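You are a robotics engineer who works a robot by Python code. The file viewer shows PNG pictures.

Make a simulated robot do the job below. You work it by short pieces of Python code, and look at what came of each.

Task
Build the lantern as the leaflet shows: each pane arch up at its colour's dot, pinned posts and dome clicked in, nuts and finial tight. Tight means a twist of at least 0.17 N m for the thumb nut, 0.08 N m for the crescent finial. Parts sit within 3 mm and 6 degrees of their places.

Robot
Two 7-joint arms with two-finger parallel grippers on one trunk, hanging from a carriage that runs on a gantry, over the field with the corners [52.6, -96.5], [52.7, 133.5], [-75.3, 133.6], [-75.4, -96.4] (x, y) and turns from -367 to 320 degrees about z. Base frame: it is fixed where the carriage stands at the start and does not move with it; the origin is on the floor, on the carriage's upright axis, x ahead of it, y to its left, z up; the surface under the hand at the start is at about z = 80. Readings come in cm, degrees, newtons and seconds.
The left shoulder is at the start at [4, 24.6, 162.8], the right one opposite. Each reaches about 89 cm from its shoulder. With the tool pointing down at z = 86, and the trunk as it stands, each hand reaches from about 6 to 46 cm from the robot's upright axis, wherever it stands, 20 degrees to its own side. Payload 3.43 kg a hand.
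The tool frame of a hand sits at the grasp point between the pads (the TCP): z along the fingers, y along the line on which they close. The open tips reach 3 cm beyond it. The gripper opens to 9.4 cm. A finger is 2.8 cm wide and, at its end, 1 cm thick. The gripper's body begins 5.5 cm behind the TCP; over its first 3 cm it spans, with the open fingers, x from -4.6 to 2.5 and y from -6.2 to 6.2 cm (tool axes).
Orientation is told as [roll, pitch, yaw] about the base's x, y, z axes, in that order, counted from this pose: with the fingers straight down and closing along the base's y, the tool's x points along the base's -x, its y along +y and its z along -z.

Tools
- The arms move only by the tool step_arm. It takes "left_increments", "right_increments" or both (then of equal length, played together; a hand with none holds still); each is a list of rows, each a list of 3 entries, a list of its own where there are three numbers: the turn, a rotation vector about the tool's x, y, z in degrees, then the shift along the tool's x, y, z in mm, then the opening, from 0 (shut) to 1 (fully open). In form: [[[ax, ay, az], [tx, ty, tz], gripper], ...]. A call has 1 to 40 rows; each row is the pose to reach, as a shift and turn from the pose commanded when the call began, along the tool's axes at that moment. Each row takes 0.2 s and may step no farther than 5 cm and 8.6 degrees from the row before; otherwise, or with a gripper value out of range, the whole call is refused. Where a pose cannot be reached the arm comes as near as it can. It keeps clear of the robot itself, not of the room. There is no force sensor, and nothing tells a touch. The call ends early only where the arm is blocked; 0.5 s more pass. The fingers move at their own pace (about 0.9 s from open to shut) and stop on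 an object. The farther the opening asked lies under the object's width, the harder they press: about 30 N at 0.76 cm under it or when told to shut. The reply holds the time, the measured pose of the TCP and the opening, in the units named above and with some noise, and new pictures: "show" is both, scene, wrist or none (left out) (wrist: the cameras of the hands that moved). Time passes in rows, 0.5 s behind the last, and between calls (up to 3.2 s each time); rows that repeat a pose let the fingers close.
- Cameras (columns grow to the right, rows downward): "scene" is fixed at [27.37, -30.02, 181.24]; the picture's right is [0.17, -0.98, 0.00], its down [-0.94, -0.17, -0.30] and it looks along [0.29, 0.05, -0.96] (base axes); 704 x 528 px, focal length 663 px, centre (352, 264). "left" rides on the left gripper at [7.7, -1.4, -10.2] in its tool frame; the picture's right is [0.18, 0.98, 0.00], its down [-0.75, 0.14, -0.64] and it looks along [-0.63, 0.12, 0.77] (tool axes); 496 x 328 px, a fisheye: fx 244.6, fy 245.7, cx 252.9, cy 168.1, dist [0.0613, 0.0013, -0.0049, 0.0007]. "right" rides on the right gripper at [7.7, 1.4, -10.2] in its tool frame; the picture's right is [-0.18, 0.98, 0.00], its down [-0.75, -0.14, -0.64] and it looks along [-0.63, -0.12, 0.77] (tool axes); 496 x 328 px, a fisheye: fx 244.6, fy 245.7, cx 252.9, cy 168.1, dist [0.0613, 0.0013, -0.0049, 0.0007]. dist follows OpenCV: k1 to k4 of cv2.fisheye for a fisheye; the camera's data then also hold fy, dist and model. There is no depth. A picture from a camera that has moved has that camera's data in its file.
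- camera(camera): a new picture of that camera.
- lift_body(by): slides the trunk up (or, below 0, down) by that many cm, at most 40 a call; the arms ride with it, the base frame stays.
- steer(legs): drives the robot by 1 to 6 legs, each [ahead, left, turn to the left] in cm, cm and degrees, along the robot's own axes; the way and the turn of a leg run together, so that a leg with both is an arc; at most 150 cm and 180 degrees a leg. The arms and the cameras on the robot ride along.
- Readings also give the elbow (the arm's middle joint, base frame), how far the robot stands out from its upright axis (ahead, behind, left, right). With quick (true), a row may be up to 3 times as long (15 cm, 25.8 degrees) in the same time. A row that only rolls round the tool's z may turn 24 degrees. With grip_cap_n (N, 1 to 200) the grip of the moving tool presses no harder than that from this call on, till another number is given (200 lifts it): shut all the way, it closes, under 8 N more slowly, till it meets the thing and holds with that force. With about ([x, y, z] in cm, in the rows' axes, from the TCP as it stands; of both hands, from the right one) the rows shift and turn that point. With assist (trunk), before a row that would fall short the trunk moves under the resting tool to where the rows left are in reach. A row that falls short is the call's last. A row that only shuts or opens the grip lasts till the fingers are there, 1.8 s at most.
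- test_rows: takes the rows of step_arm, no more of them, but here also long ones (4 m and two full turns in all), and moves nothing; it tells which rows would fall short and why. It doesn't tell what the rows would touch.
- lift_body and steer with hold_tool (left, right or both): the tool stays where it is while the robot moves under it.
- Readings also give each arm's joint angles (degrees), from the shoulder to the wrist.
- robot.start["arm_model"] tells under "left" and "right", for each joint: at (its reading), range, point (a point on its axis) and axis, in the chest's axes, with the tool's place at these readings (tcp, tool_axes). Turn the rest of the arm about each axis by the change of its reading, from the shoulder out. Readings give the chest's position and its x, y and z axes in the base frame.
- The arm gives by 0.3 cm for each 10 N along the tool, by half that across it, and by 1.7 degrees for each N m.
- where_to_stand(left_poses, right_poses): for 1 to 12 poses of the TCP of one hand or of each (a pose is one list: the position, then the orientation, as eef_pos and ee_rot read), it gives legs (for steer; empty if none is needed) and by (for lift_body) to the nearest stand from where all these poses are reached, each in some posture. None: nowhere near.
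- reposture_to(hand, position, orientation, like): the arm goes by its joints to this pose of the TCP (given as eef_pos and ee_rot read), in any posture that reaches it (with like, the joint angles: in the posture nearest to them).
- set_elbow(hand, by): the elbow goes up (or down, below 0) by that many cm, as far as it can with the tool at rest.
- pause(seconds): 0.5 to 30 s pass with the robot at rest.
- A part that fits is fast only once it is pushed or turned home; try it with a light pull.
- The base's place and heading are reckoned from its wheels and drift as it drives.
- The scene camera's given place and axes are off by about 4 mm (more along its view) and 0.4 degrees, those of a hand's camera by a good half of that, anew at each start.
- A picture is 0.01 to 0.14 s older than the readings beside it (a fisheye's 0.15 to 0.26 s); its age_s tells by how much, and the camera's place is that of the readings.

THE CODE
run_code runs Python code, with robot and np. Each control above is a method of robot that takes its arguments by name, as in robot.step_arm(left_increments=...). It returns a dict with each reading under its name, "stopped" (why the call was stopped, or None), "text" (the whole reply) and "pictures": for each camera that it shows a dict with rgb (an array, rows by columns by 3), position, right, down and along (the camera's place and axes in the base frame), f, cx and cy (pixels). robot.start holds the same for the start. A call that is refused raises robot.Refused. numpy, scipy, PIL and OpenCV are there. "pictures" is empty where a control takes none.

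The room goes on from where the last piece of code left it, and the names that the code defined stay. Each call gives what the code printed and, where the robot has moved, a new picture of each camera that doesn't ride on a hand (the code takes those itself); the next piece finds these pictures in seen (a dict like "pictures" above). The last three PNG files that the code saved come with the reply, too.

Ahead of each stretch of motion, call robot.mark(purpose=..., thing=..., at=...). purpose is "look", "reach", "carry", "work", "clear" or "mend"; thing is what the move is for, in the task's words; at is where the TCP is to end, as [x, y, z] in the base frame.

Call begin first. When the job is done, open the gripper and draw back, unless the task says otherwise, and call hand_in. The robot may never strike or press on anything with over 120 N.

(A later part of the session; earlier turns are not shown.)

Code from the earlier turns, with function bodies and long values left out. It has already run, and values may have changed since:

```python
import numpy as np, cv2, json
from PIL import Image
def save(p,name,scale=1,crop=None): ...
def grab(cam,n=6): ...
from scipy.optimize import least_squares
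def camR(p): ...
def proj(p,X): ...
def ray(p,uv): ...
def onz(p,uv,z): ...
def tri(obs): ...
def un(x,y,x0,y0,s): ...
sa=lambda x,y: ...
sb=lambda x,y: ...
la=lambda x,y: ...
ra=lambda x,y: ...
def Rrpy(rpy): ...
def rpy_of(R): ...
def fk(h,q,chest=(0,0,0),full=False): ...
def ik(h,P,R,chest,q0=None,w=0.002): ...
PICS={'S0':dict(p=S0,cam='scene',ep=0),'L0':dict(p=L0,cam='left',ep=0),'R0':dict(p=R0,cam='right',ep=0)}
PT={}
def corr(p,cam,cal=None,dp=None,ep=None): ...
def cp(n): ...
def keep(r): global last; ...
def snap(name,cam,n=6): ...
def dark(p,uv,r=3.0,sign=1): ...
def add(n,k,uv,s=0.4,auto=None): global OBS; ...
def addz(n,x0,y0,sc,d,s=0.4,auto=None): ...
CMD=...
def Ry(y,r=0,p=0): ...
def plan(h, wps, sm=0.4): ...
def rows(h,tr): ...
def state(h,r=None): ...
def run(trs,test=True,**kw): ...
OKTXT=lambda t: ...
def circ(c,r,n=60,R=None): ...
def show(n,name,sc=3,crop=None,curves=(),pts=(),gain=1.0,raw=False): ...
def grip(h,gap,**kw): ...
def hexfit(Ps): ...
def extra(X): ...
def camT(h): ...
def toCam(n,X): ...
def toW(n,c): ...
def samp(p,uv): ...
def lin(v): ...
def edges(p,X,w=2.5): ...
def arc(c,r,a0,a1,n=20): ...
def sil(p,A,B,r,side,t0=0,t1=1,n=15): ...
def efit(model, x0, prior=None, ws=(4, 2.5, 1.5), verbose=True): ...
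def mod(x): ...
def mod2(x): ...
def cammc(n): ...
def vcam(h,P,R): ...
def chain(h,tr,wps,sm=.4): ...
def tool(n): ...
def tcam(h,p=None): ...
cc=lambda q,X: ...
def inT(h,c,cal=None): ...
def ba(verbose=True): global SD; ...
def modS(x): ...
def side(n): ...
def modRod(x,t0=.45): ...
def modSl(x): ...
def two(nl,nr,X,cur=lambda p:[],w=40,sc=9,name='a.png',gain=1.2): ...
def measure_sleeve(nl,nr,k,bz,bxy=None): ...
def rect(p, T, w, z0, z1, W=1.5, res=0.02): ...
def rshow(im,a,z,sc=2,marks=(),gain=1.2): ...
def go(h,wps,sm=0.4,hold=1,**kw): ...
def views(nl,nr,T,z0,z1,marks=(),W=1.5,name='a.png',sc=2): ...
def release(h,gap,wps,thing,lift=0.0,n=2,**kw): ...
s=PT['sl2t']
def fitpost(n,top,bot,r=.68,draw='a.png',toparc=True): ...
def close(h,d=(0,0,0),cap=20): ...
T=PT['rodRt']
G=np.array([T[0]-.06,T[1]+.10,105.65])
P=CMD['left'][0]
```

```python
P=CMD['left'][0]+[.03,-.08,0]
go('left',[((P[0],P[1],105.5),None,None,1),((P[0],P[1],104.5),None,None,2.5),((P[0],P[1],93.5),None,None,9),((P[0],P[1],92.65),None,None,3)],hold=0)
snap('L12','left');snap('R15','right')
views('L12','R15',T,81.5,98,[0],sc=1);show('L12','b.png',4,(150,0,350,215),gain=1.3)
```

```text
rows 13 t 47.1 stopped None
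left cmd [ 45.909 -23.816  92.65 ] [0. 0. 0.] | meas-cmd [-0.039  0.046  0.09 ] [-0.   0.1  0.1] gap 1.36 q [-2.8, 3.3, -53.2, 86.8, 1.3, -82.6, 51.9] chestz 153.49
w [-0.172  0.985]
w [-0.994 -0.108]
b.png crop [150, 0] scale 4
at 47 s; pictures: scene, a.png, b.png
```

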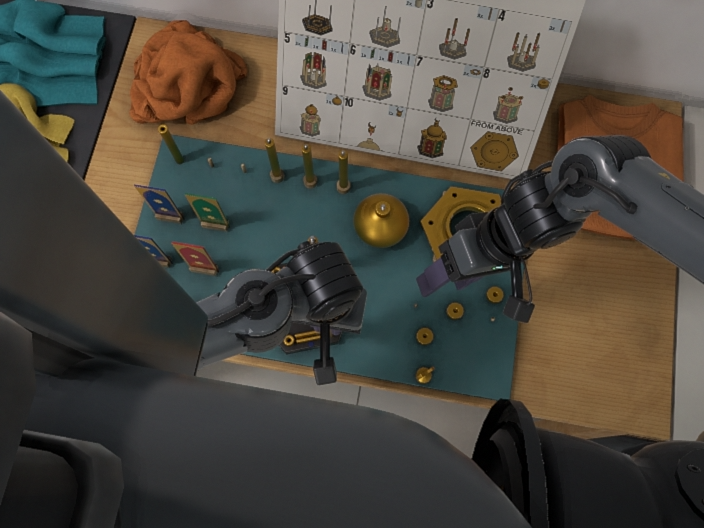

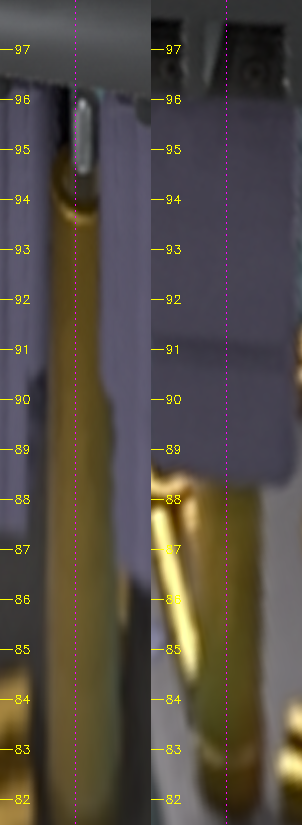

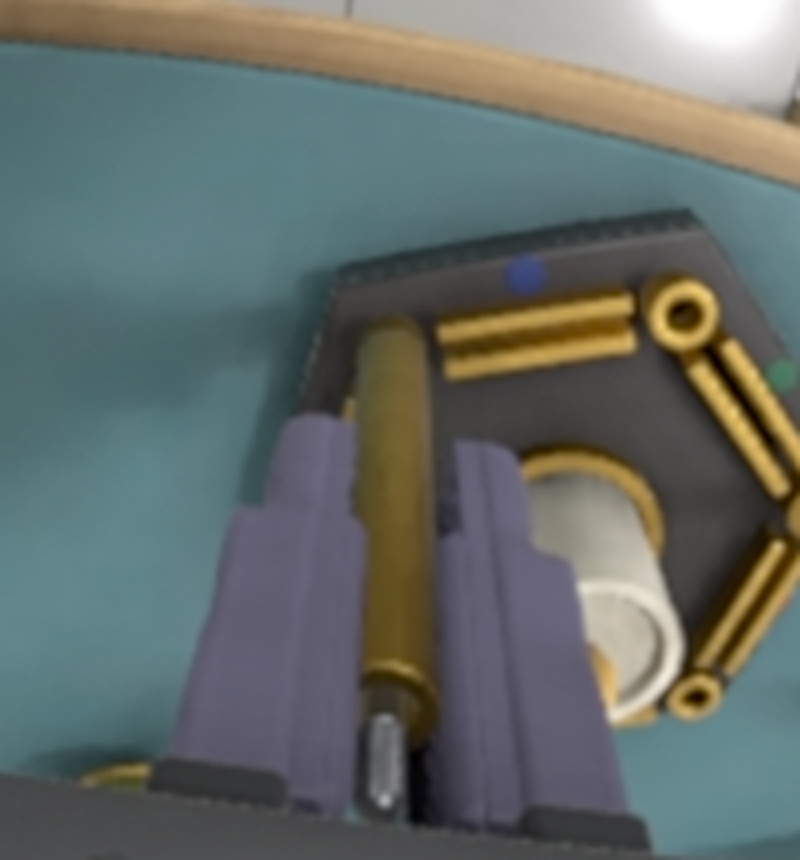

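```python
P=CMD['left'][0].copy()
release('left',2.6,[(P+[0,0,8.2],None,None,16)],'sleeve post')
s=PT['sl1t'];G=np.array([s[0],s[1]-.1,90.0]);robot.mark(purpose='reach',thing='sleeve post',at=G.tolist())
go('left',[((G[0]-3,G[1]-3,101),None,None,22),((G[0],G[1],98.5),None,None,16),(G,None,None,11)])
snap('L13','left');o=fitpost('L13',s+[0,0,.2],80.8)
```

```text
rows 8 t 49.5 stopped None
left cmd [ 45.909 -23.816 100.85 ] [0. 0. 0.] | meas-cmd [-0.039 -0.164  0.06 ] [-0.1  0.1  0.1] gap 2.63 q [-3.2, 4.6, -53.9, 101.1, 2.0, -95.6, 51.9] chestz 153.48
rows 17 t 53.2 stopped None
left cmd [70.311  5.817 90.   ] [0. 0. 0.] | meas-cmd [0.219 0.063 0.   ] [-0.   0.1  0.1] gap 2.63 q [15.8, 2.0, -0.3, 58.5, -7.6, -74.4, 7.0] chestz 153.48
fit [70.309  5.76  91.865  0.679] n 50 med px 0.18
top in tool [ 0.163  0.107 -1.89 ] tool [70.465  5.653 89.974]
a.png crop [180, 50] scale 6
at 53 s; pictures: scene, a.png
```

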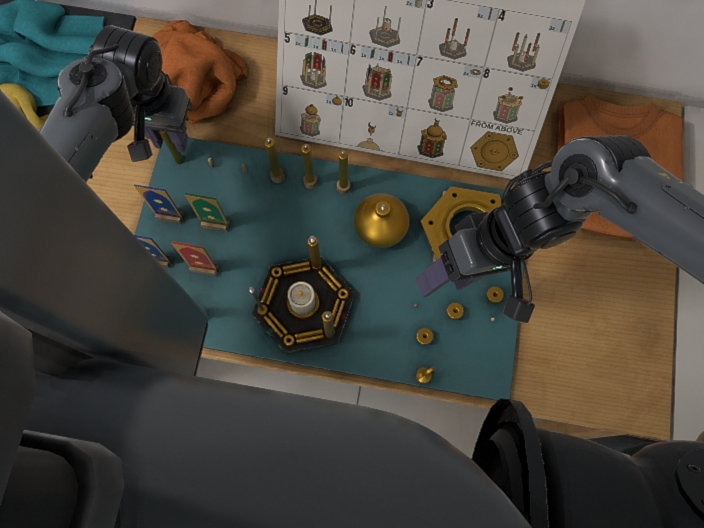

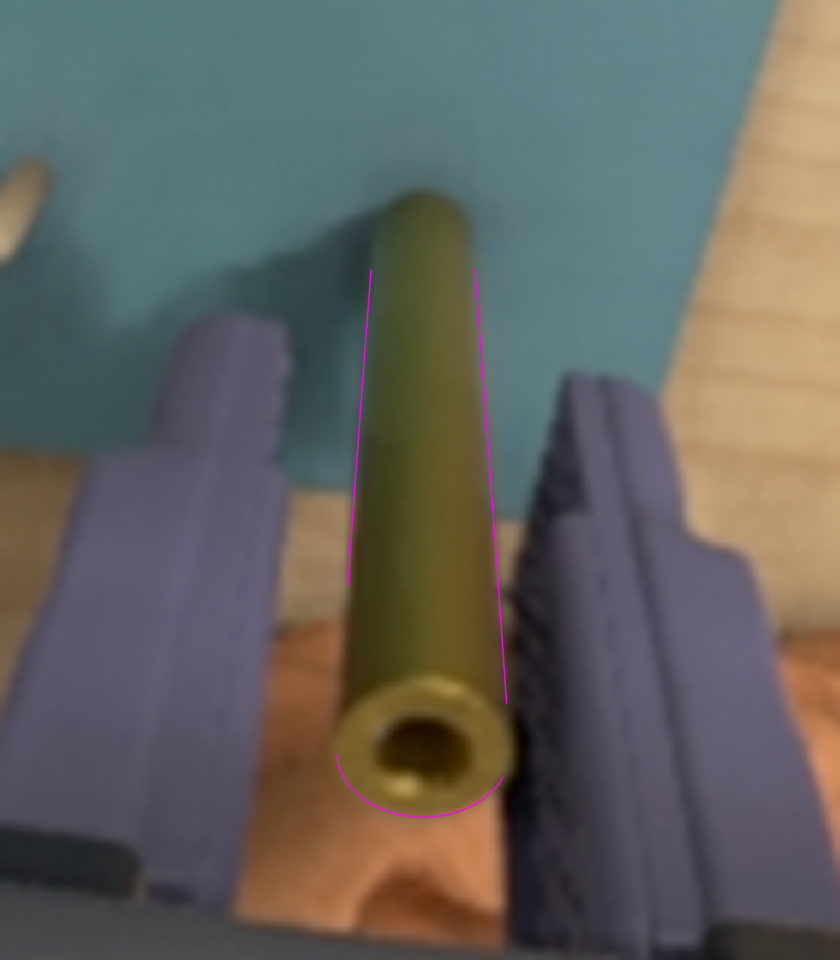

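```python
close('left',(-.17,.1,0))
assert 1.2<last['left_finger_gap']<1.5
T=PT['rodLt'];G=np.array([T[0]-.02,T[1]+.05,105.7]);robot.mark(purpose='carry',thing='sleeve post',at=[G[0],G[1],92.65])
P=CMD['left'][0]
go('left',[(P+[0,0,4.5],None,None,10),((67,2,105),None,None,20),(G+[2,1.5,2],None,None,22),(G+[0,0,.8],None,None,10),(G,None,None,4)])
snap('L14','left');snap('R16','right');views('L14','R16',T,91,101,[0,.68,-.68])
```

```text
rows 2 t 54.3 stopped None
left cmd [70.141  5.917 90.   ] [0. 0. 0.] | meas-cmd [ 0.199  0.033 -0.03 ] [-0.   0.1  0.1] gap 1.35 q [15.3, 2.1, -0.3, 59.2, -7.7, -74.5, 7.0] chestz 153.48
rows 16 t 57.7 stopped None
left cmd [ 47.511 -13.208 105.7  ] [0. 0. 0.] | meas-cmd [-0.011  0.108 -0.2  ] [-0.   0.1  0.1] gap 1.34 q [-14.8, 7.5, -33.3, 118.4, -9.0, -102.2, 42.6] chestz 153.54
w [-0.153  0.988]
w [-1.    -0.023]
at 58 s; pictures: scene, a.png
```

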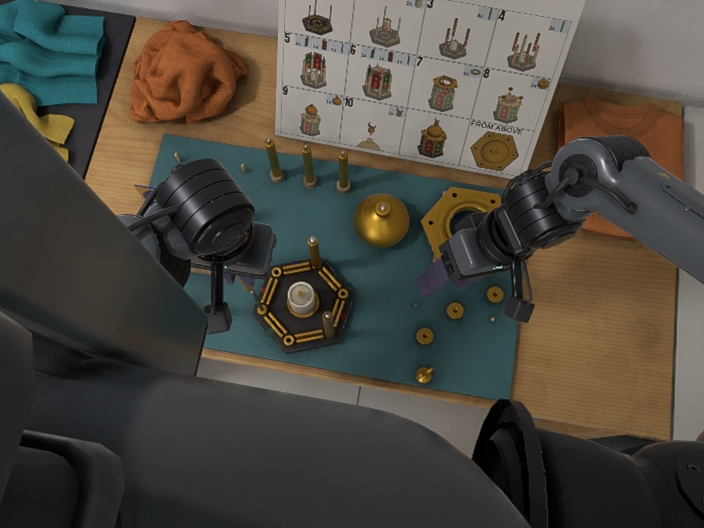

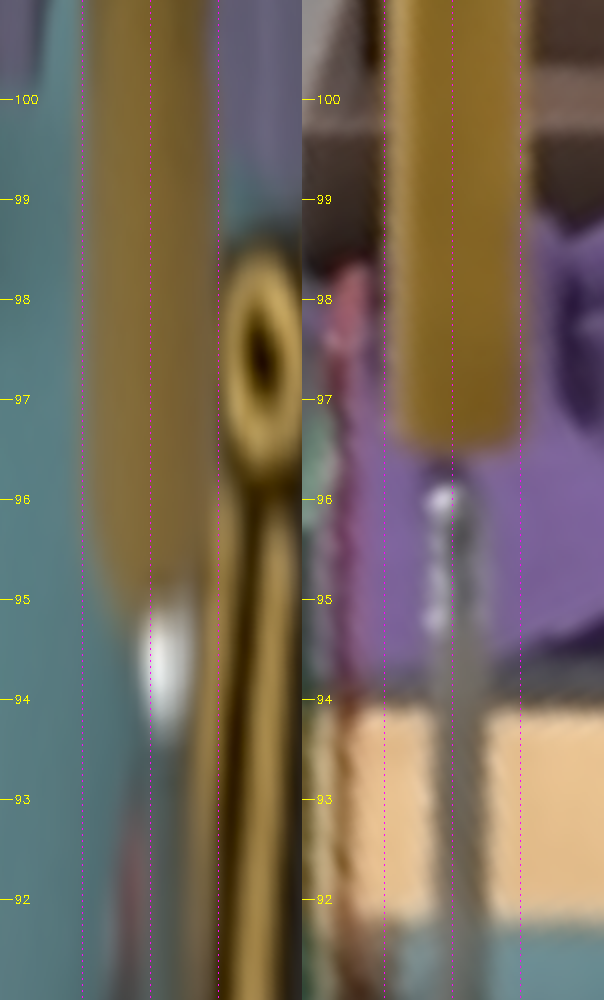

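```python
P=CMD['left'][0]+[.02,-.12,0]
go('left',[((P[0],P[1],105.5),None,None,1),((P[0],P[1],104.5),None,None,2.5),((P[0],P[1],93.5),None,None,9),((P[0],P[1],92.68),None,None,3)],hold=0)
snap('L15','left');snap('R17','right')
views('L15','R17',T,81.5,98,[0],sc=1);show('L15','b.png',4,(100,0,350,215),gain=1.3)
# pinned posts from the earlier close view
show('L3','c.png',6,(0,30,230,135),[circ([*PT[k][:2],z],r) for k in('pp1t','pp2t','pp3t') for z,r in((PT[k][2],.2),(92.9,.68),(82,1.1))],gain=1.2);print([PT[k] for k in('pp1t','pp2t','pp3t')])
```

```text
rows 13 t 60.6 stopped None
left cmd [ 47.531 -13.328  92.68 ] [0. 0. 0.] | meas-cmd [-0.071  0.028 -0.06 ] [-0.   0.1  0.1] gap 1.34 q [-11.3, 9.9, -36.9, 96.8, -7.2, -81.8, 45.0] chestz 153.54
w [-0.17   0.985]
w [-1.    -0.023]
b.png crop [100, 0] scale 4
c.png crop [0, 30] scale 6
[array([ 70.255, -10.57 ,  93.719]), array([ 70.287, -16.1  ,  93.722]), array([ 70.296, -21.563,  93.723])]
at 61 s; pictures: scene, a.png, b.png, c.png
```

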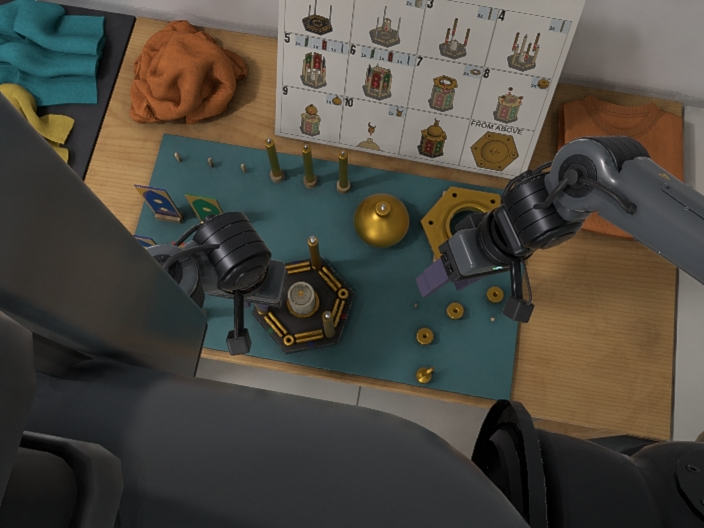

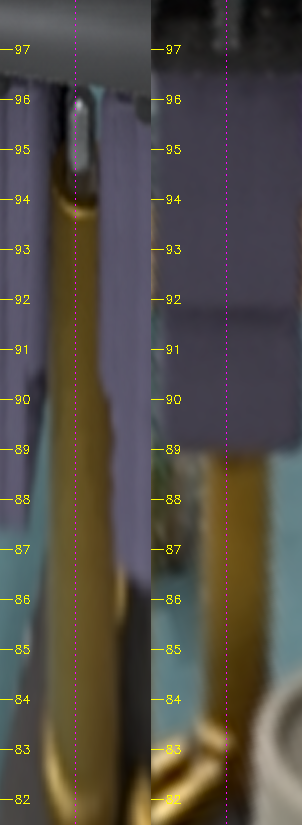

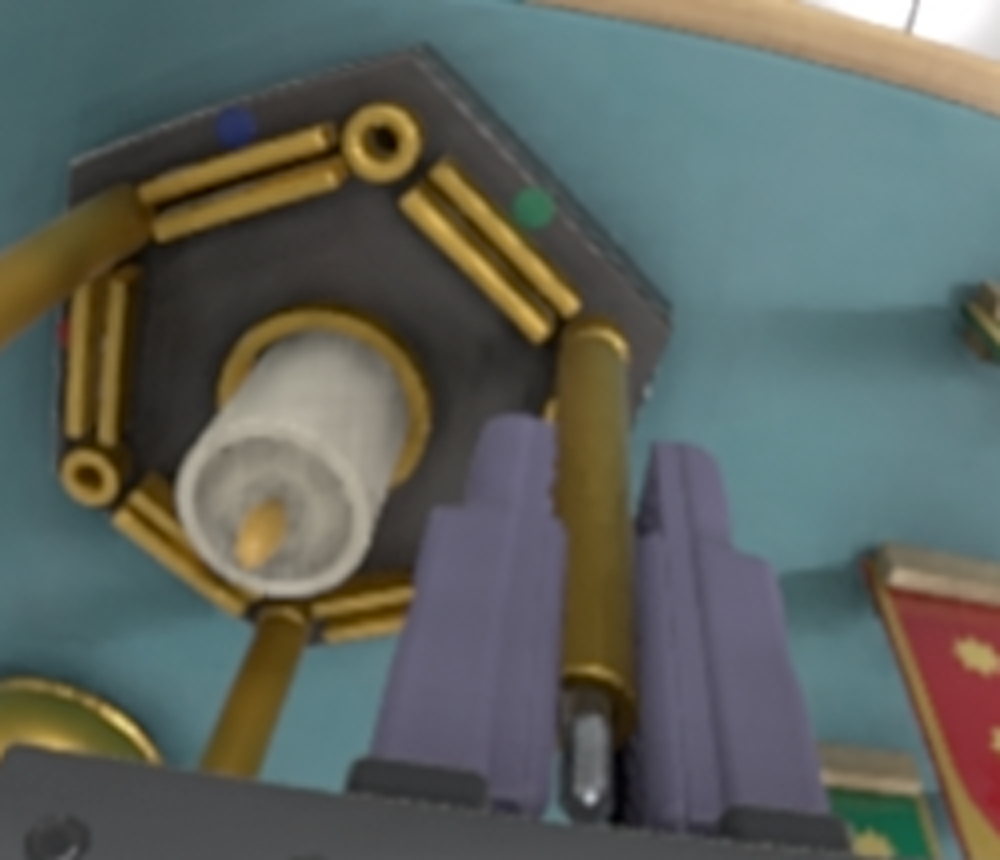

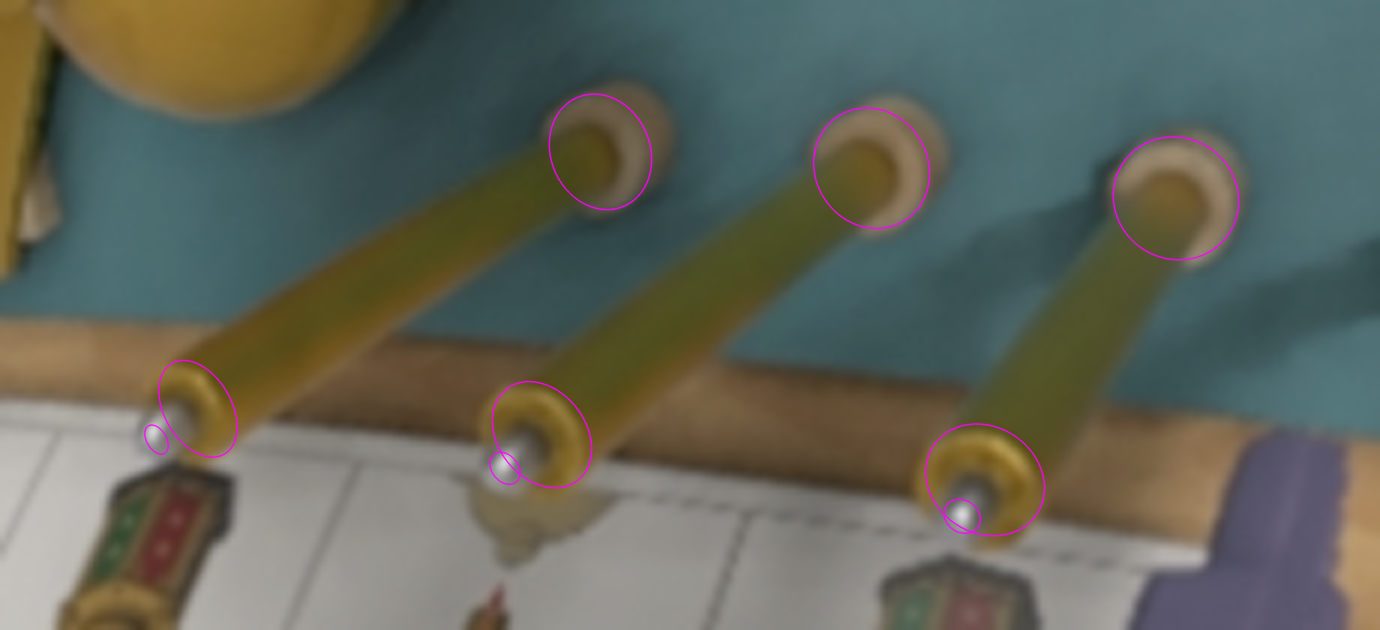

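```python
P=CMD['left'][0].copy()
release('left',2.6,[(P+[0,0,8.2],None,None,16)],'sleeve post')
snap('R18','right')
s=PT['pp1t'];G=np.array([s[0],s[1]-.05,91.3]);robot.mark(purpose='reach',thing='pinned post',at=G.tolist())
go('left',[((G[0]-3,G[1],101),None,None,22),((G[0],G[1],99),None,None,16),(G,None,None,11)])
snap('L16','left');o=fitpost('L16',[s[0],s[1],93.05],82.1)
show(side('R18'),'b.png',7,(280,20,470,190),[circ(PT[k],.75) for k in('sockN','sockFL','sockFR')],gain=1.2)
```

```text
rows 8 t 63.0 stopped None
left cmd [ 47.531 -13.328 100.88 ] [0. 0. 0.] | meas-cmd [ 0.099 -0.082 -0.2  ] [0.  0.  0.1] gap 2.66 q [-13.8, 9.0, -34.7, 110.8, -7.7, -94.4, 43.3] chestz 153.54
rows 13 t 65.8 stopped None
left cmd [ 70.255 -10.62   91.3  ] [0. 0. 0.] | meas-cmd [-0.125  0.05   0.01 ] [0.  0.1 0. ] gap 2.66 q [19.3, -4.8, -19.2, 55.2, -7.5, -74.8, 26.8] chestz 153.54
fit [ 70.259 -10.655  93.148   0.675] n 50 med px 0.11
top in tool [-0.118  0.139 -2.014] tool [ 70.14  -10.794  91.135]
a.png crop [180, 50] scale 6
b.png crop [280, 20] scale 7
at 66 s; pictures: scene, a.png, b.png
```

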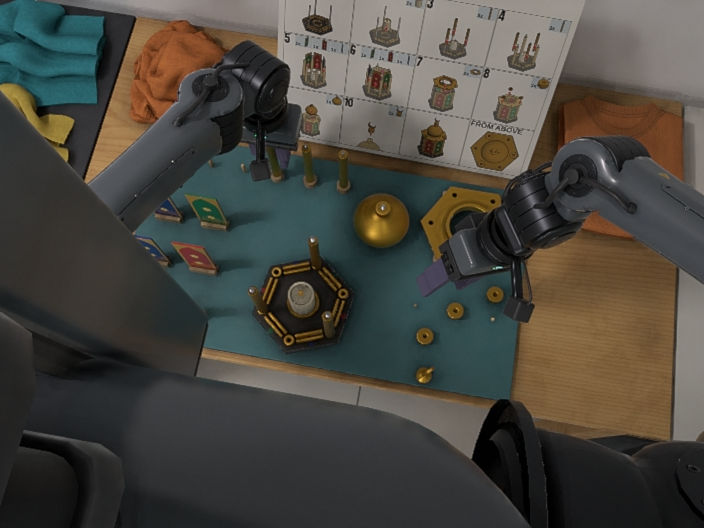

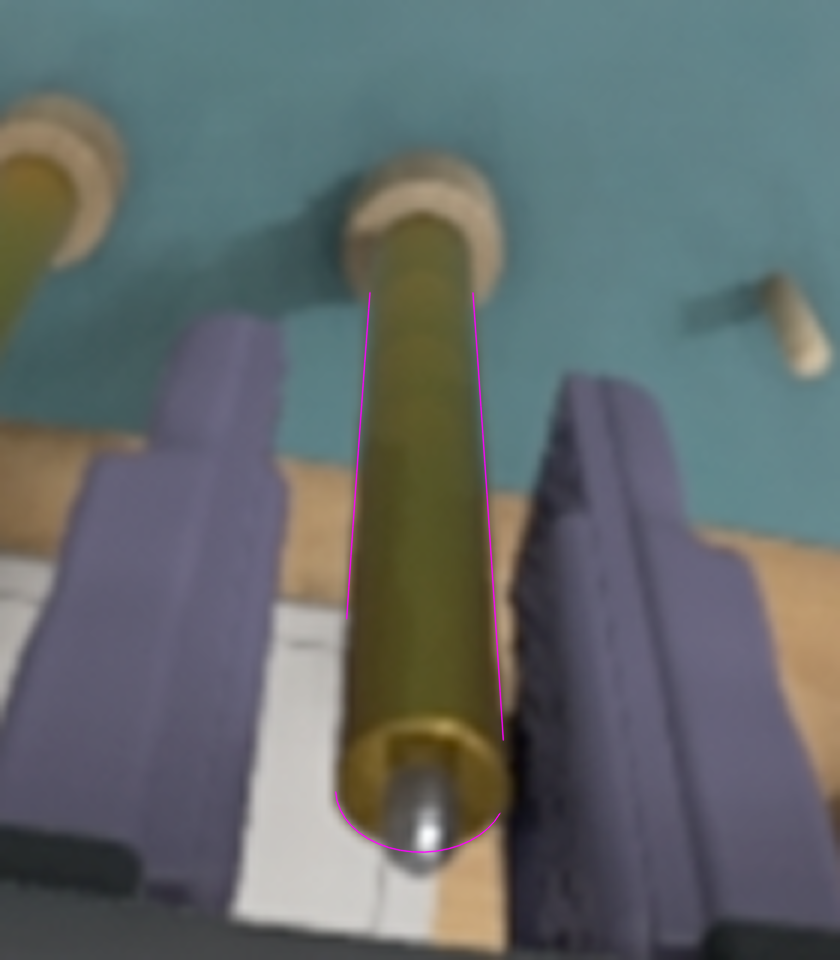

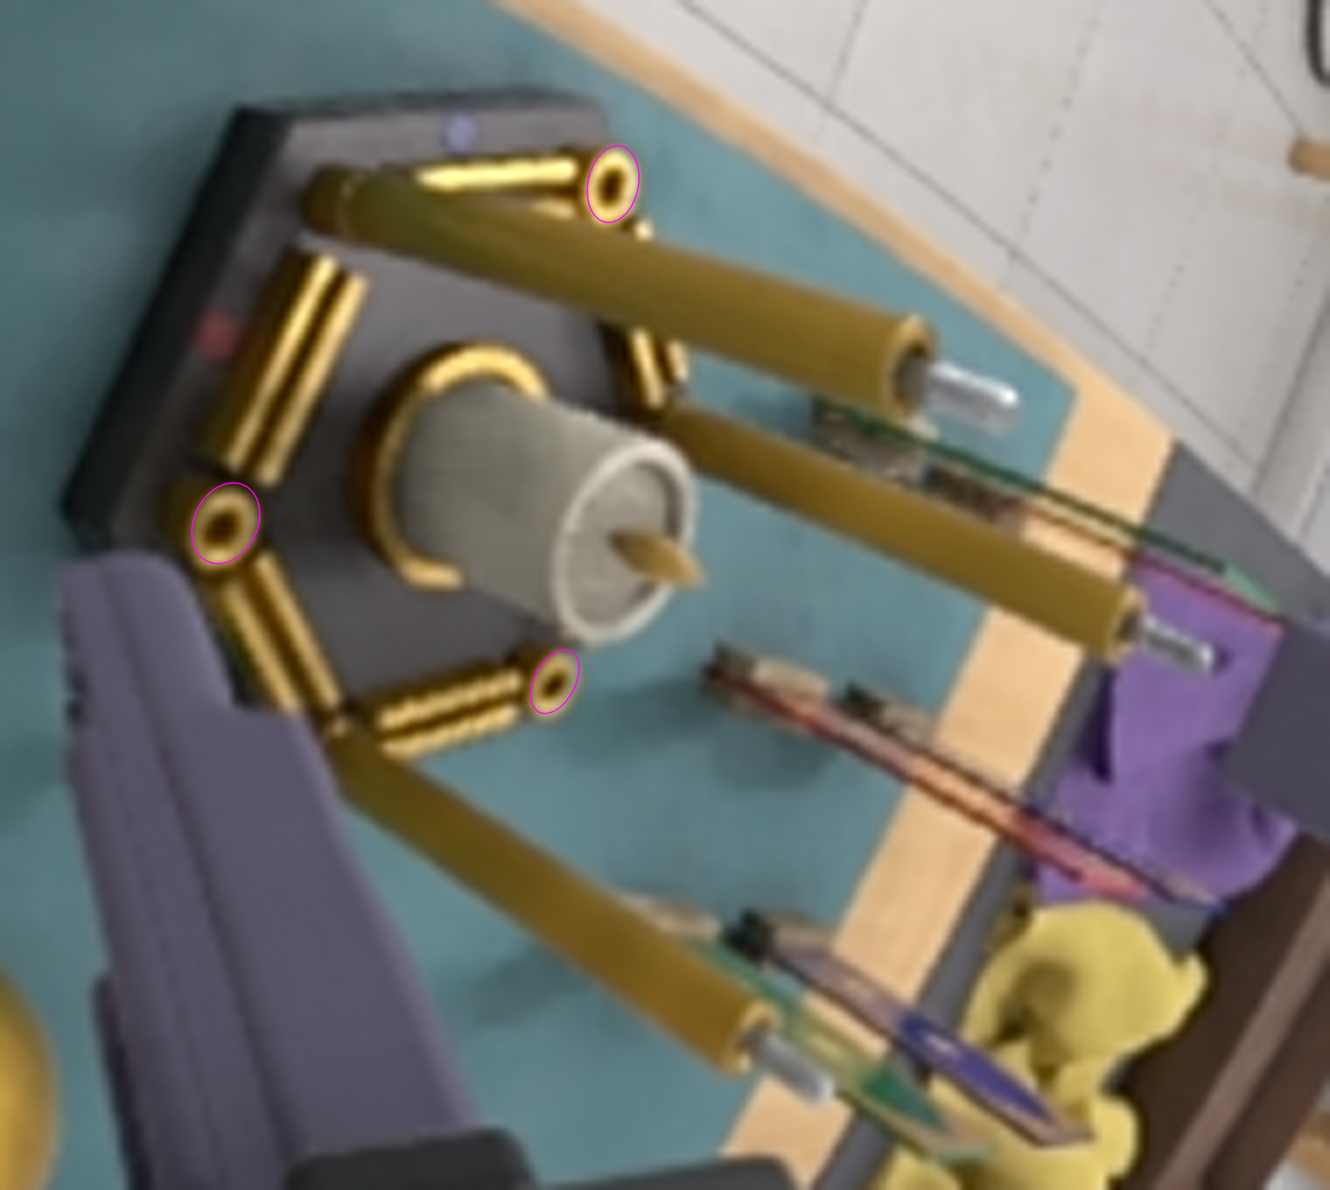

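```python
close('left',(.05,.11,0),cap=200)
assert 1.15<last['left_finger_gap']<1.5
snap('L17','left')
T=PT['sockFL'];print(T);G=np.array([T[0],T[1]-.02,94.6]);robot.mark(purpose='carry',thing='pinned post',at=[G[0],G[1],92.8])
P=CMD['left'][0]
go('left',[(P+[0,0,4],None,None,10),((66,-11.5,97.5),None,None,16),(G+[1.5,.5,3],None,None,18),(G+[0,0,1],None,None,10),(G,None,None,4)])
snap('L18','left');snap('R19','right');views('L18','R19',T,80.5,90,[0,.68,-.68]);show('L18','b.png',5,(150,0,350,215),gain=1.3)
```

```text
rows 2 t 66.7 stopped None
left cmd [ 70.305 -10.51   91.3  ] [0. 0. 0.] | meas-cmd [-0.215 -0.09  -0.04 ] [0. 0. 0.] gap 1.3 q [19.4, -4.7, -19.0, 55.1, -7.6, -74.8, 26.7] chestz 153.54
[ 53.645 -14.15   83.584]
rows 13 t 69.4 stopped None
left cmd [ 53.645 -14.17   94.6  ] [0. 0. 0.] | meas-cmd [ 0.095 -0.05   0.13 ] [0.  0.  0.1] gap 1.3 q [-5.4, 3.8, -32.7, 92.4, -3.6, -85.7, 36.4] chestz 153.54
w [-0.159  0.987]
w [-0.985  0.17 ]
b.png crop [150, 0] scale 5
at 69 s; pictures: scene, a.png, b.png
```

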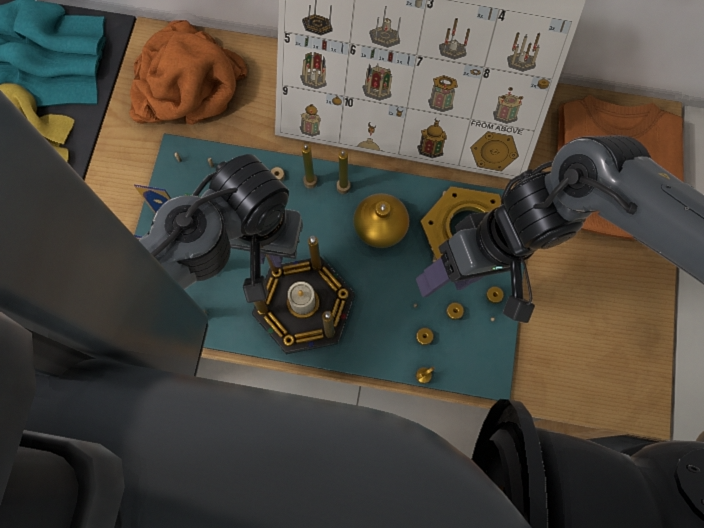

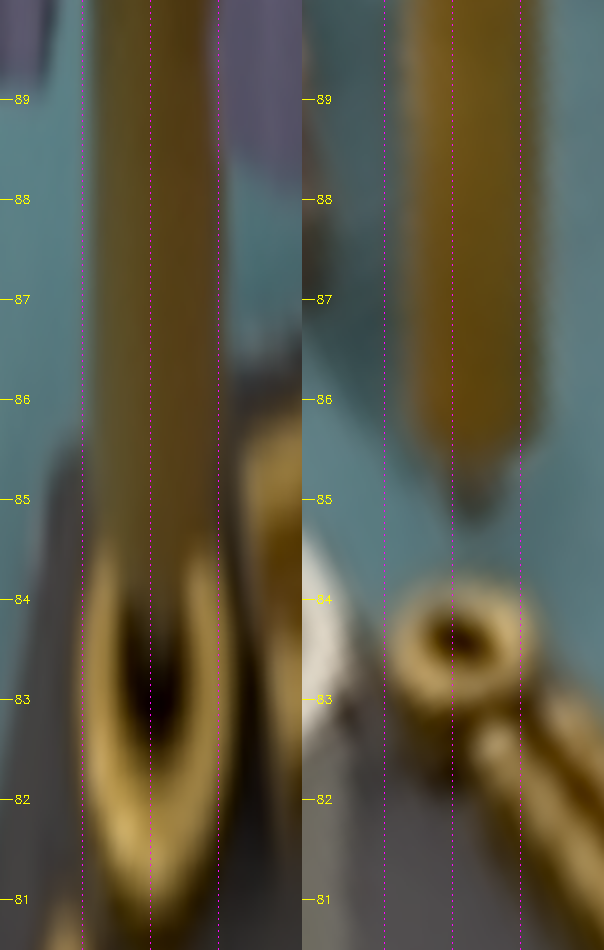

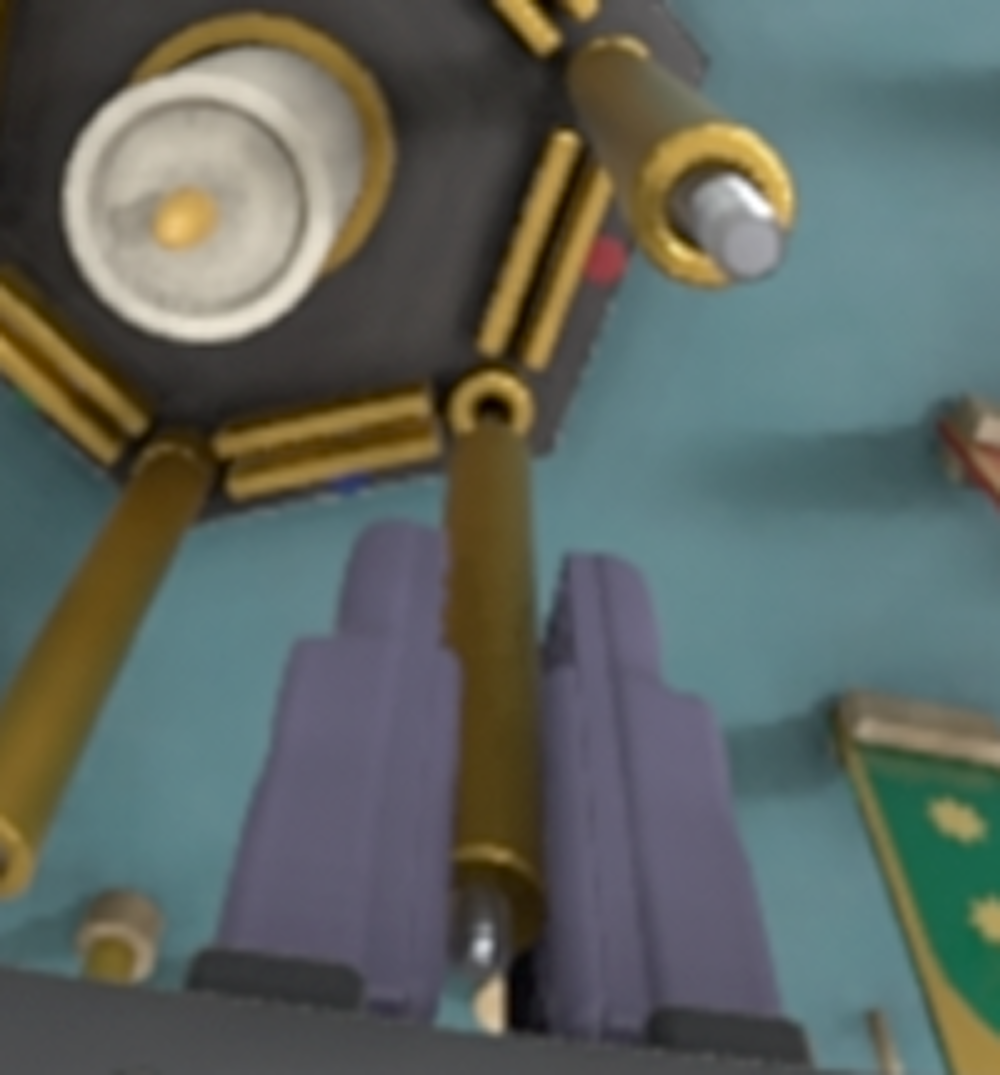

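```python
P=CMD['left'][0]+[-.11,-.02,0]
robot.mark(purpose='work',thing='pinned post',at=[P[0],P[1],92.4])
go('left',[((P[0],P[1],94),None,None,2),((P[0],P[1],91.7),None,None,2.2)])
snap('L19','left');snap('R20','right');views('L19','R20',T,80.5,90,[0,.68,-.68]);show('L19','b.png',5,(150,0,350,215),gain=1.3)
print(cammc('L18'),cammc('L19'))
```

```text
rows 10 t 71.5 stopped None
left cmd [ 53.535 -14.19   91.7  ] [0. 0. 0.] | meas-cmd [-0.005  0.05   0.74 ] [-0.   0.1  0.1] gap 1.3 q [-4.3, 4.0, -32.8, 88.1, -8.1, -82.3, 40.9] chestz 153.56
w [-0.176  0.984]
w [-0.985  0.17 ]
b.png crop [150, 0] scale 5
[  7.825  -1.4   -10.19 ] [  7.585  -1.5   -11.01 ]
at 72 s; pictures: scene, a.png, b.png
```

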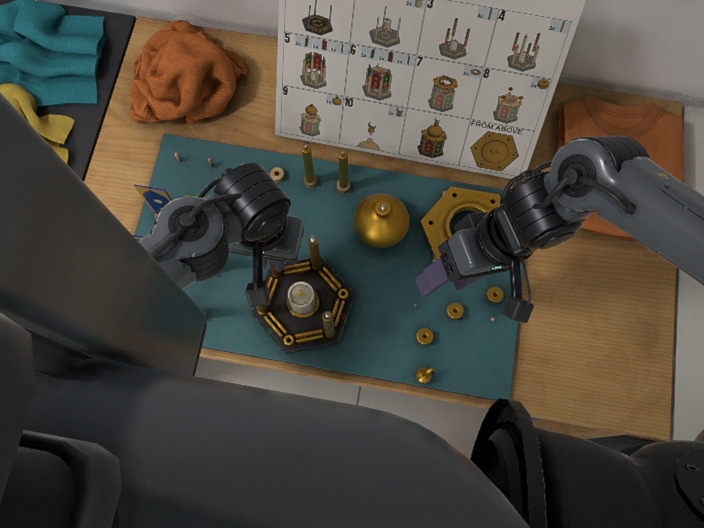

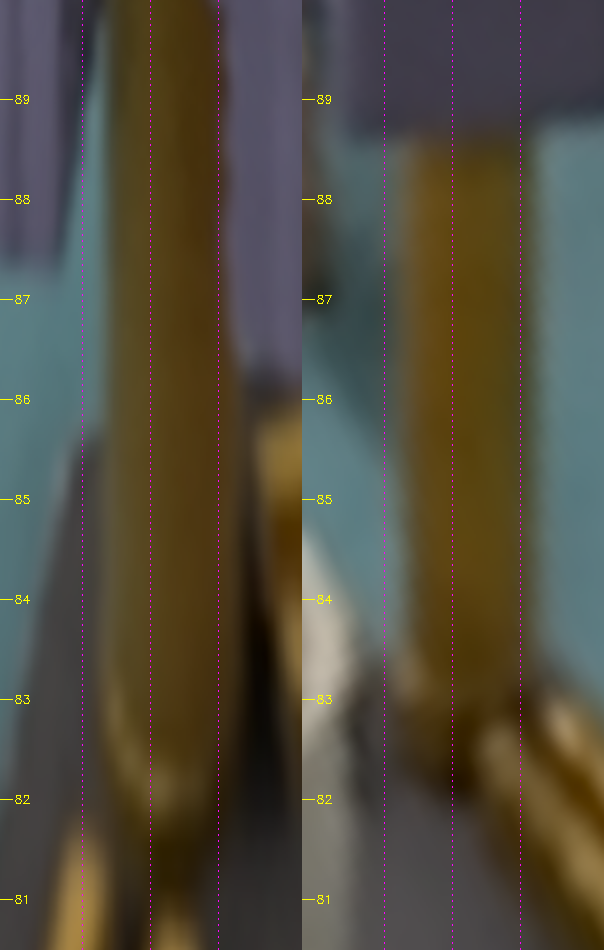

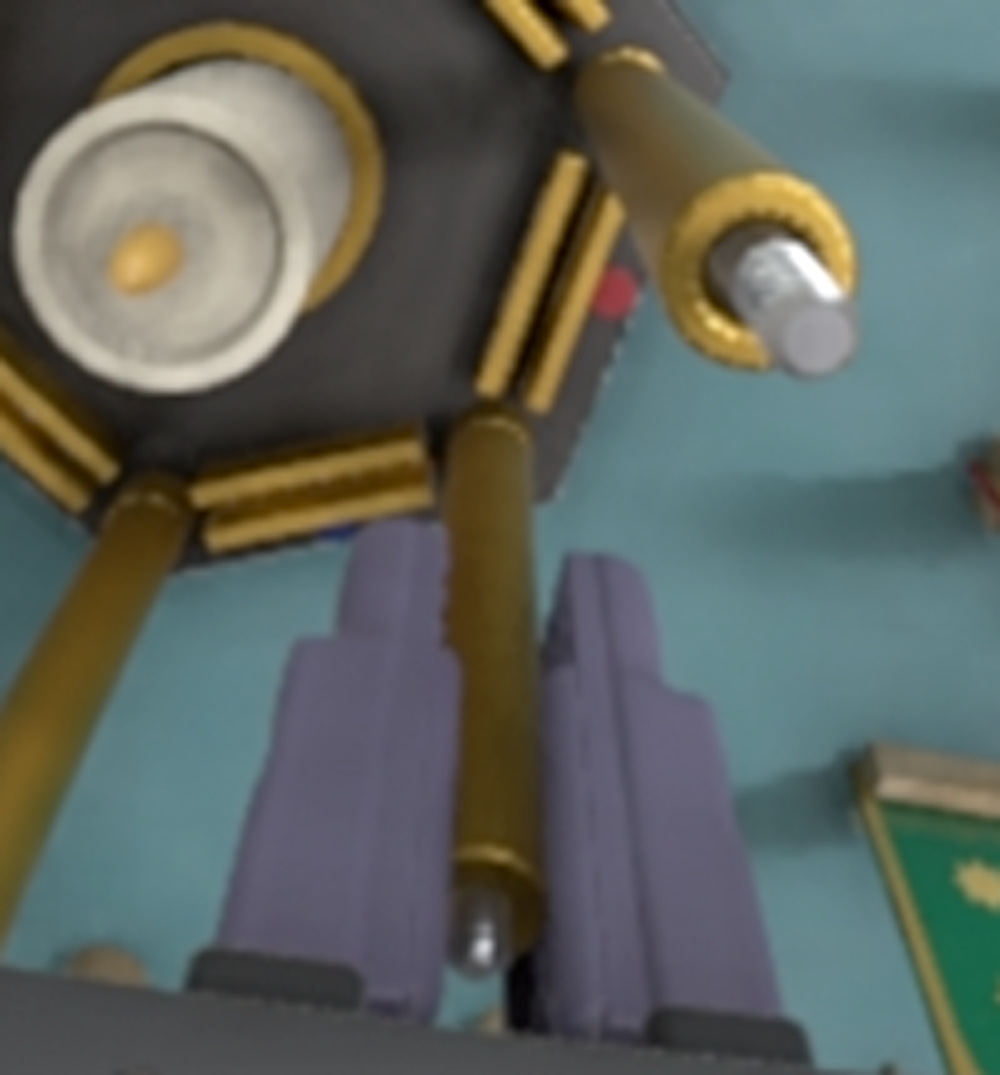

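```python
def relpose(n0,n1,X,half=9):
    # how far the camera moved between two pictures, from patches round fixed points X
    p=cp(n0);g0=PICS[n0]['p']['rgb'].astype(np.float32).mean(2);g1=PICS[n1]['p']['rgb'].astype(np.float32).mean(2);U=[];V=[]
    for x in X:
        u=proj(p,x)[0];U.append(x);V.append(u+flow(g0,g1,u,half))
    U=np.array(U);V=np.array(V)
    s=least_squares(lambda d:np.r_[(proj(corr(p,'left',np.zeros(6),d),U)-V).ravel()/.1,d[3:]/.1],np.zeros(6),loss='soft_l1');return s.x,np.abs(s.fun[:-3]).max()*.1
def flow(g0,g1,u,half=9):
    a=np.float32([[u]]);n=lambda g:np.clip(g*100/cv2.getRectSubPix(g,(2*half+9,2*half+9),(float(u[0]),float(u[1]))).mean(),0,255).astype(np.uint8)
    b,st,er=cv2.calcOpticalFlowPyrLK(n(g0),n(g1),a,None,winSize=(2*half+1,2*half+1),maxLevel=1,criteria=(3,50,.001));return b[0,0]-u
def sideflow(n0,n1,X,half=6):
    p=side(n0);g0=PICS[n0]['p']['rgb'].astype(np.float32).mean(2);g1=PICS[n1]['p']['rgb'].astype(np.float32).mean(2);out=[]
    for x in X:
        x=np.asarray(x,float);u=proj(p,x)[0];dz=proj(p,x+[0,0,1])[0]-u;out.append(flow(g0,g1,u,half)@dz/(dz@dz))
    return np.array(out)
P=CMD['left'][0].copy()
go('left',[((P[0],P[1],92.67),None,None,2.5)])
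snap('L20','left');snap('R21','right')
print(relpose('L19','L20',[PT['rodLt'],PT['rodLb'],PT['rodFb'],PT['ring']+[0,0,5.5],PT['dotRL'],[60.3,-2.7,82]]))
print('side dz',sideflow('R20','R21',[PT['rodRt'],PT['sockN'],PT['sockFR'],[T[0]-.8,T[1]-1.7,89.5],[T[0]+.8,T[1]-1.7,89.5]]))
ims=[]
for n in('R20','R21'):
    im,a,z,w=rect(side(n),T,None,80.5,90.5);ims.append(rshow(im,a,z,2,[]))
Image.fromarray(np.hstack(ims)).save('a.png')
```

```text
rows 5 t 72.6 stopped None
left cmd [ 53.535 -14.19   92.67 ] [0. 0. 0.] | meas-cmd [-0.015  0.06  -0.23 ] [0.  0.  0.1] gap 1.3 q [-4.4, 4.2, -32.7, 88.4, -8.0, -82.3, 40.8] chestz 153.51
(array([-0.029,  0.008, -0.042, -0.027, -0.137, -0.008]), np.float64(0.6869980666344304))
side dz [-0.004  0.017  0.022  0.005 -0.003]
at 73 s; pictures: scene, a.png
```

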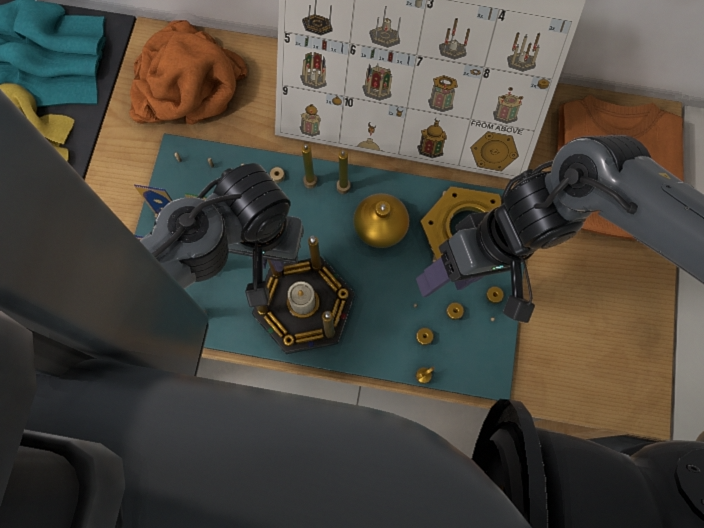

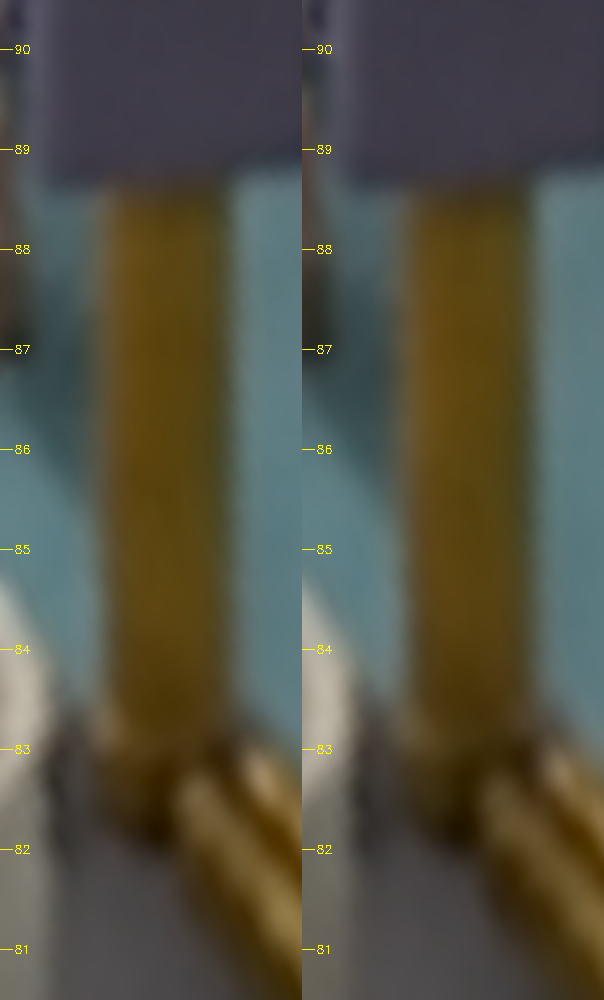

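```python
P=CMD['left'][0].copy()
release('left',2.6,[(P+[0,0,8],None,None,16)],'pinned post',lift=-.2)
snap('R22','right')
s=PT['pp2t'];G=np.array([s[0]+.1,s[1]+.03,91.3]);robot.mark(purpose='reach',thing='pinned post',at=G.tolist())
go('left',[((G[0]-3,G[1],101),None,None,22),((G[0],G[1],99),None,None,16),(G,None,None,11)])
snap('L21','left');o=fitpost('L21',[s[0],s[1],93.1],82.1)
ims=[]
for k in('rodLt','sockFL','rodFt','rodRt'):
    im,a,z,w=rect(side('R22'),PT[k],None,91,98);ims.append(rshow(im,a,z,2,[]))
Image.fromarray(np.hstack(ims)).save('b.png')
```

```text
rows 8 t 75.1 stopped None
left cmd [ 53.535 -14.19  100.67 ] [0. 0. 0.] | meas-cmd [0.115 0.12  0.01 ] [0.  0.  0.1] gap 2.58 q [-6.7, 3.0, -30.5, 102.5, -8.6, -95.2, 39.1] chestz 153.53
rows 11 t 77.5 stopped None
left cmd [ 70.387 -16.07   91.3  ] [0. 0. 0.] | meas-cmd [-0.107 -0.03  -0.07 ] [0.  0.  0.1] gap 2.58 q [23.6, -8.9, -24.2, 47.2, -6.4, -72.1, 31.6] chestz 153.53
fit [ 70.292 -16.299  93.393   0.678] n 51 med px 0.14
top in tool [ 0.022  0.015 -2.194] tool [ 70.317 -16.312  91.199]
a.png crop [180, 50] scale 6
at 78 s; pictures: scene, a.png, b.png
```

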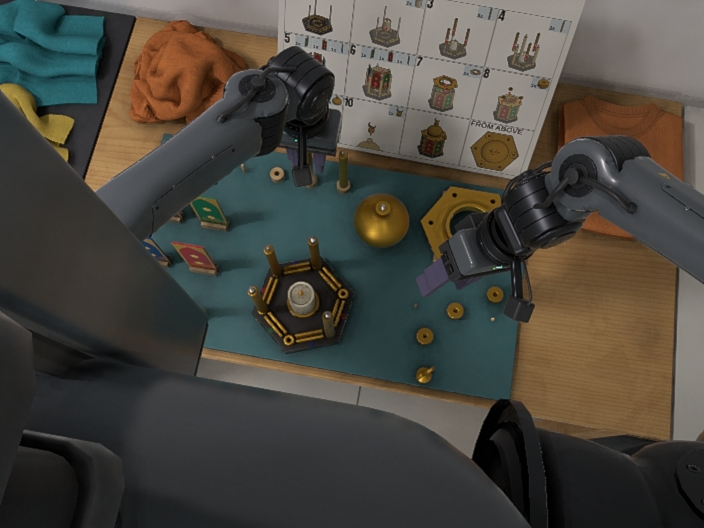

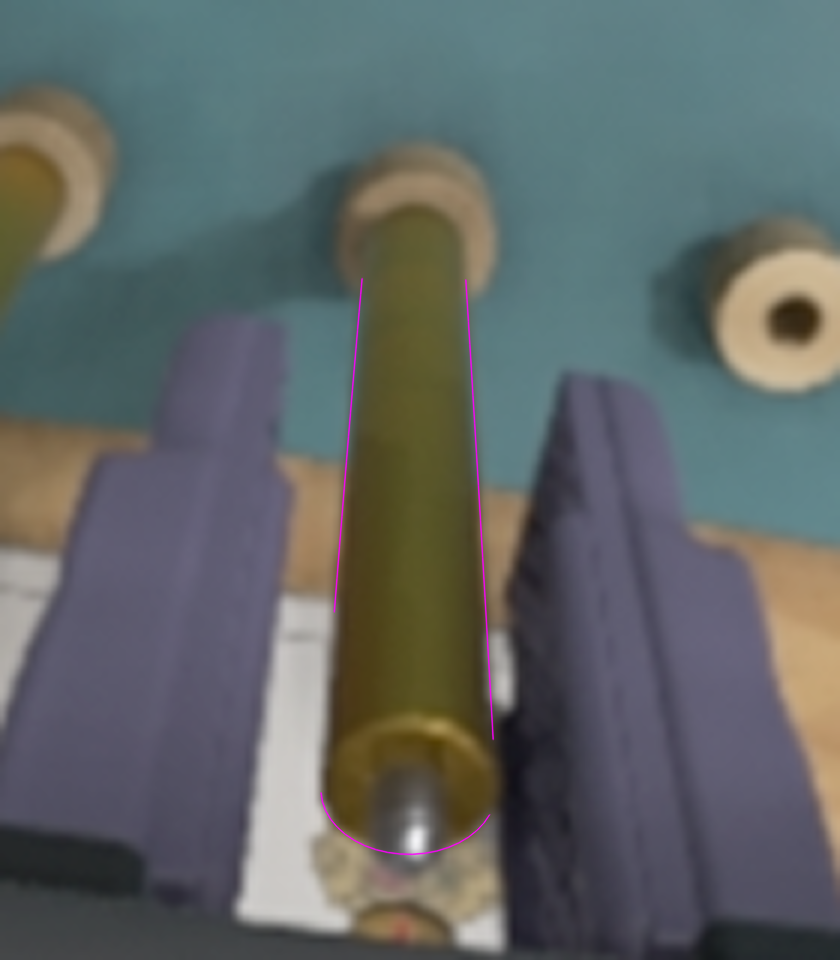

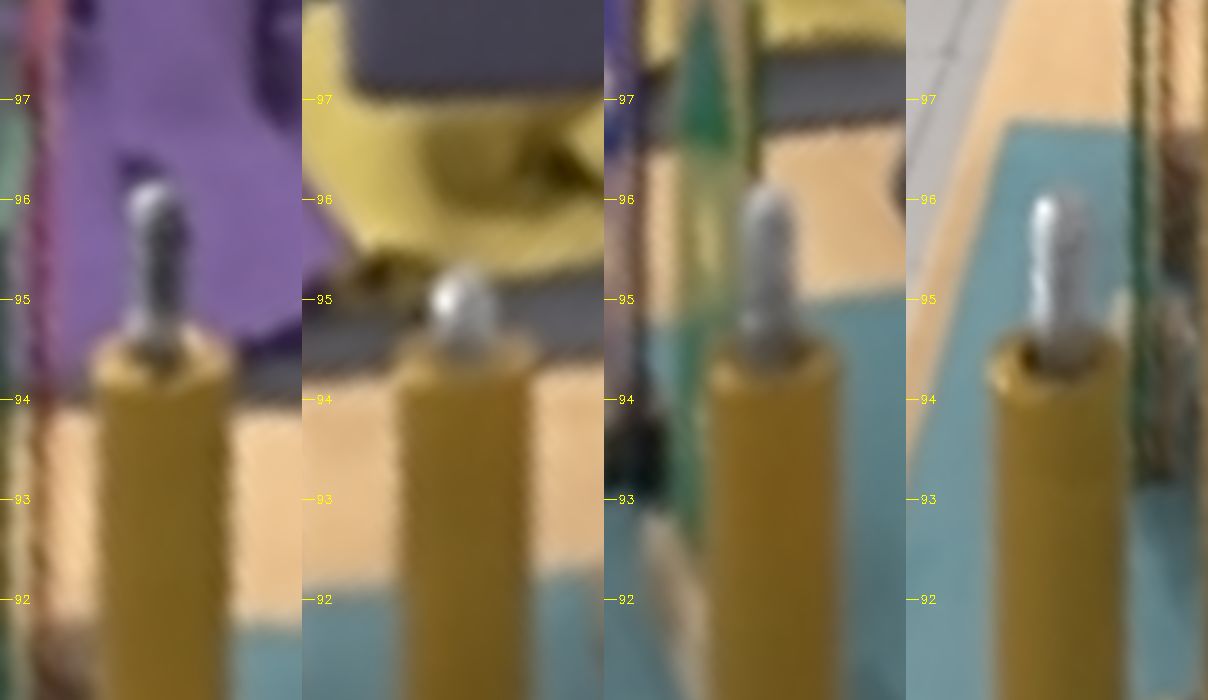

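```python
close('left',(0,0,0),cap=200)
assert 1.15<last['left_finger_gap']<1.5
T=PT['sockN'];print(T);G=np.array([T[0]-.04,T[1]-.03,94.2]);robot.mark(purpose='carry',thing='pinned post',at=[G[0],G[1],92.45])
P=CMD['left'][0]
go('left',[(P+[0,0,4],None,None,10),((64,-17,107),None,None,20),((47,-17.8,107),None,None,22),((G[0],G[1],102),None,None,16),(G+[0,0,1],None,None,12),(G,None,None,4)])
snap('L22','left');snap('R23','right');views('L22','R23',T,80.5,90,[0,.68,-.68]);show('L22','b.png',4,(150,0,350,215),gain=1.3)
```

```text
rows 1 t 78.3 stopped None
left cmd [ 70.387 -16.07   91.3  ] [0. 0. 0.] | meas-cmd [ 0.093  0.02  -0.14 ] [ 0.2 -0.1  0. ] gap 1.3 q [23.8, -8.9, -24.2, 46.9, -6.3, -72.0, 31.6] chestz 153.53
[ 43.661 -18.072  83.581]
rows 19 t 82.2 stopped None
left cmd [ 43.621 -18.102  94.2  ] [0. 0. 0.] | meas-cmd [-0.091  0.192 -0.06 ] [0.1 0.  0. ] gap 1.3 q [-9.2, 11.6, -48.5, 98.8, -6.2, -83.9, 55.6] chestz 153.56
w [-0.159  0.987]
w [-0.986 -0.167]
b.png crop [150, 0] scale 4
at 82 s; pictures: scene, a.png, b.png
```

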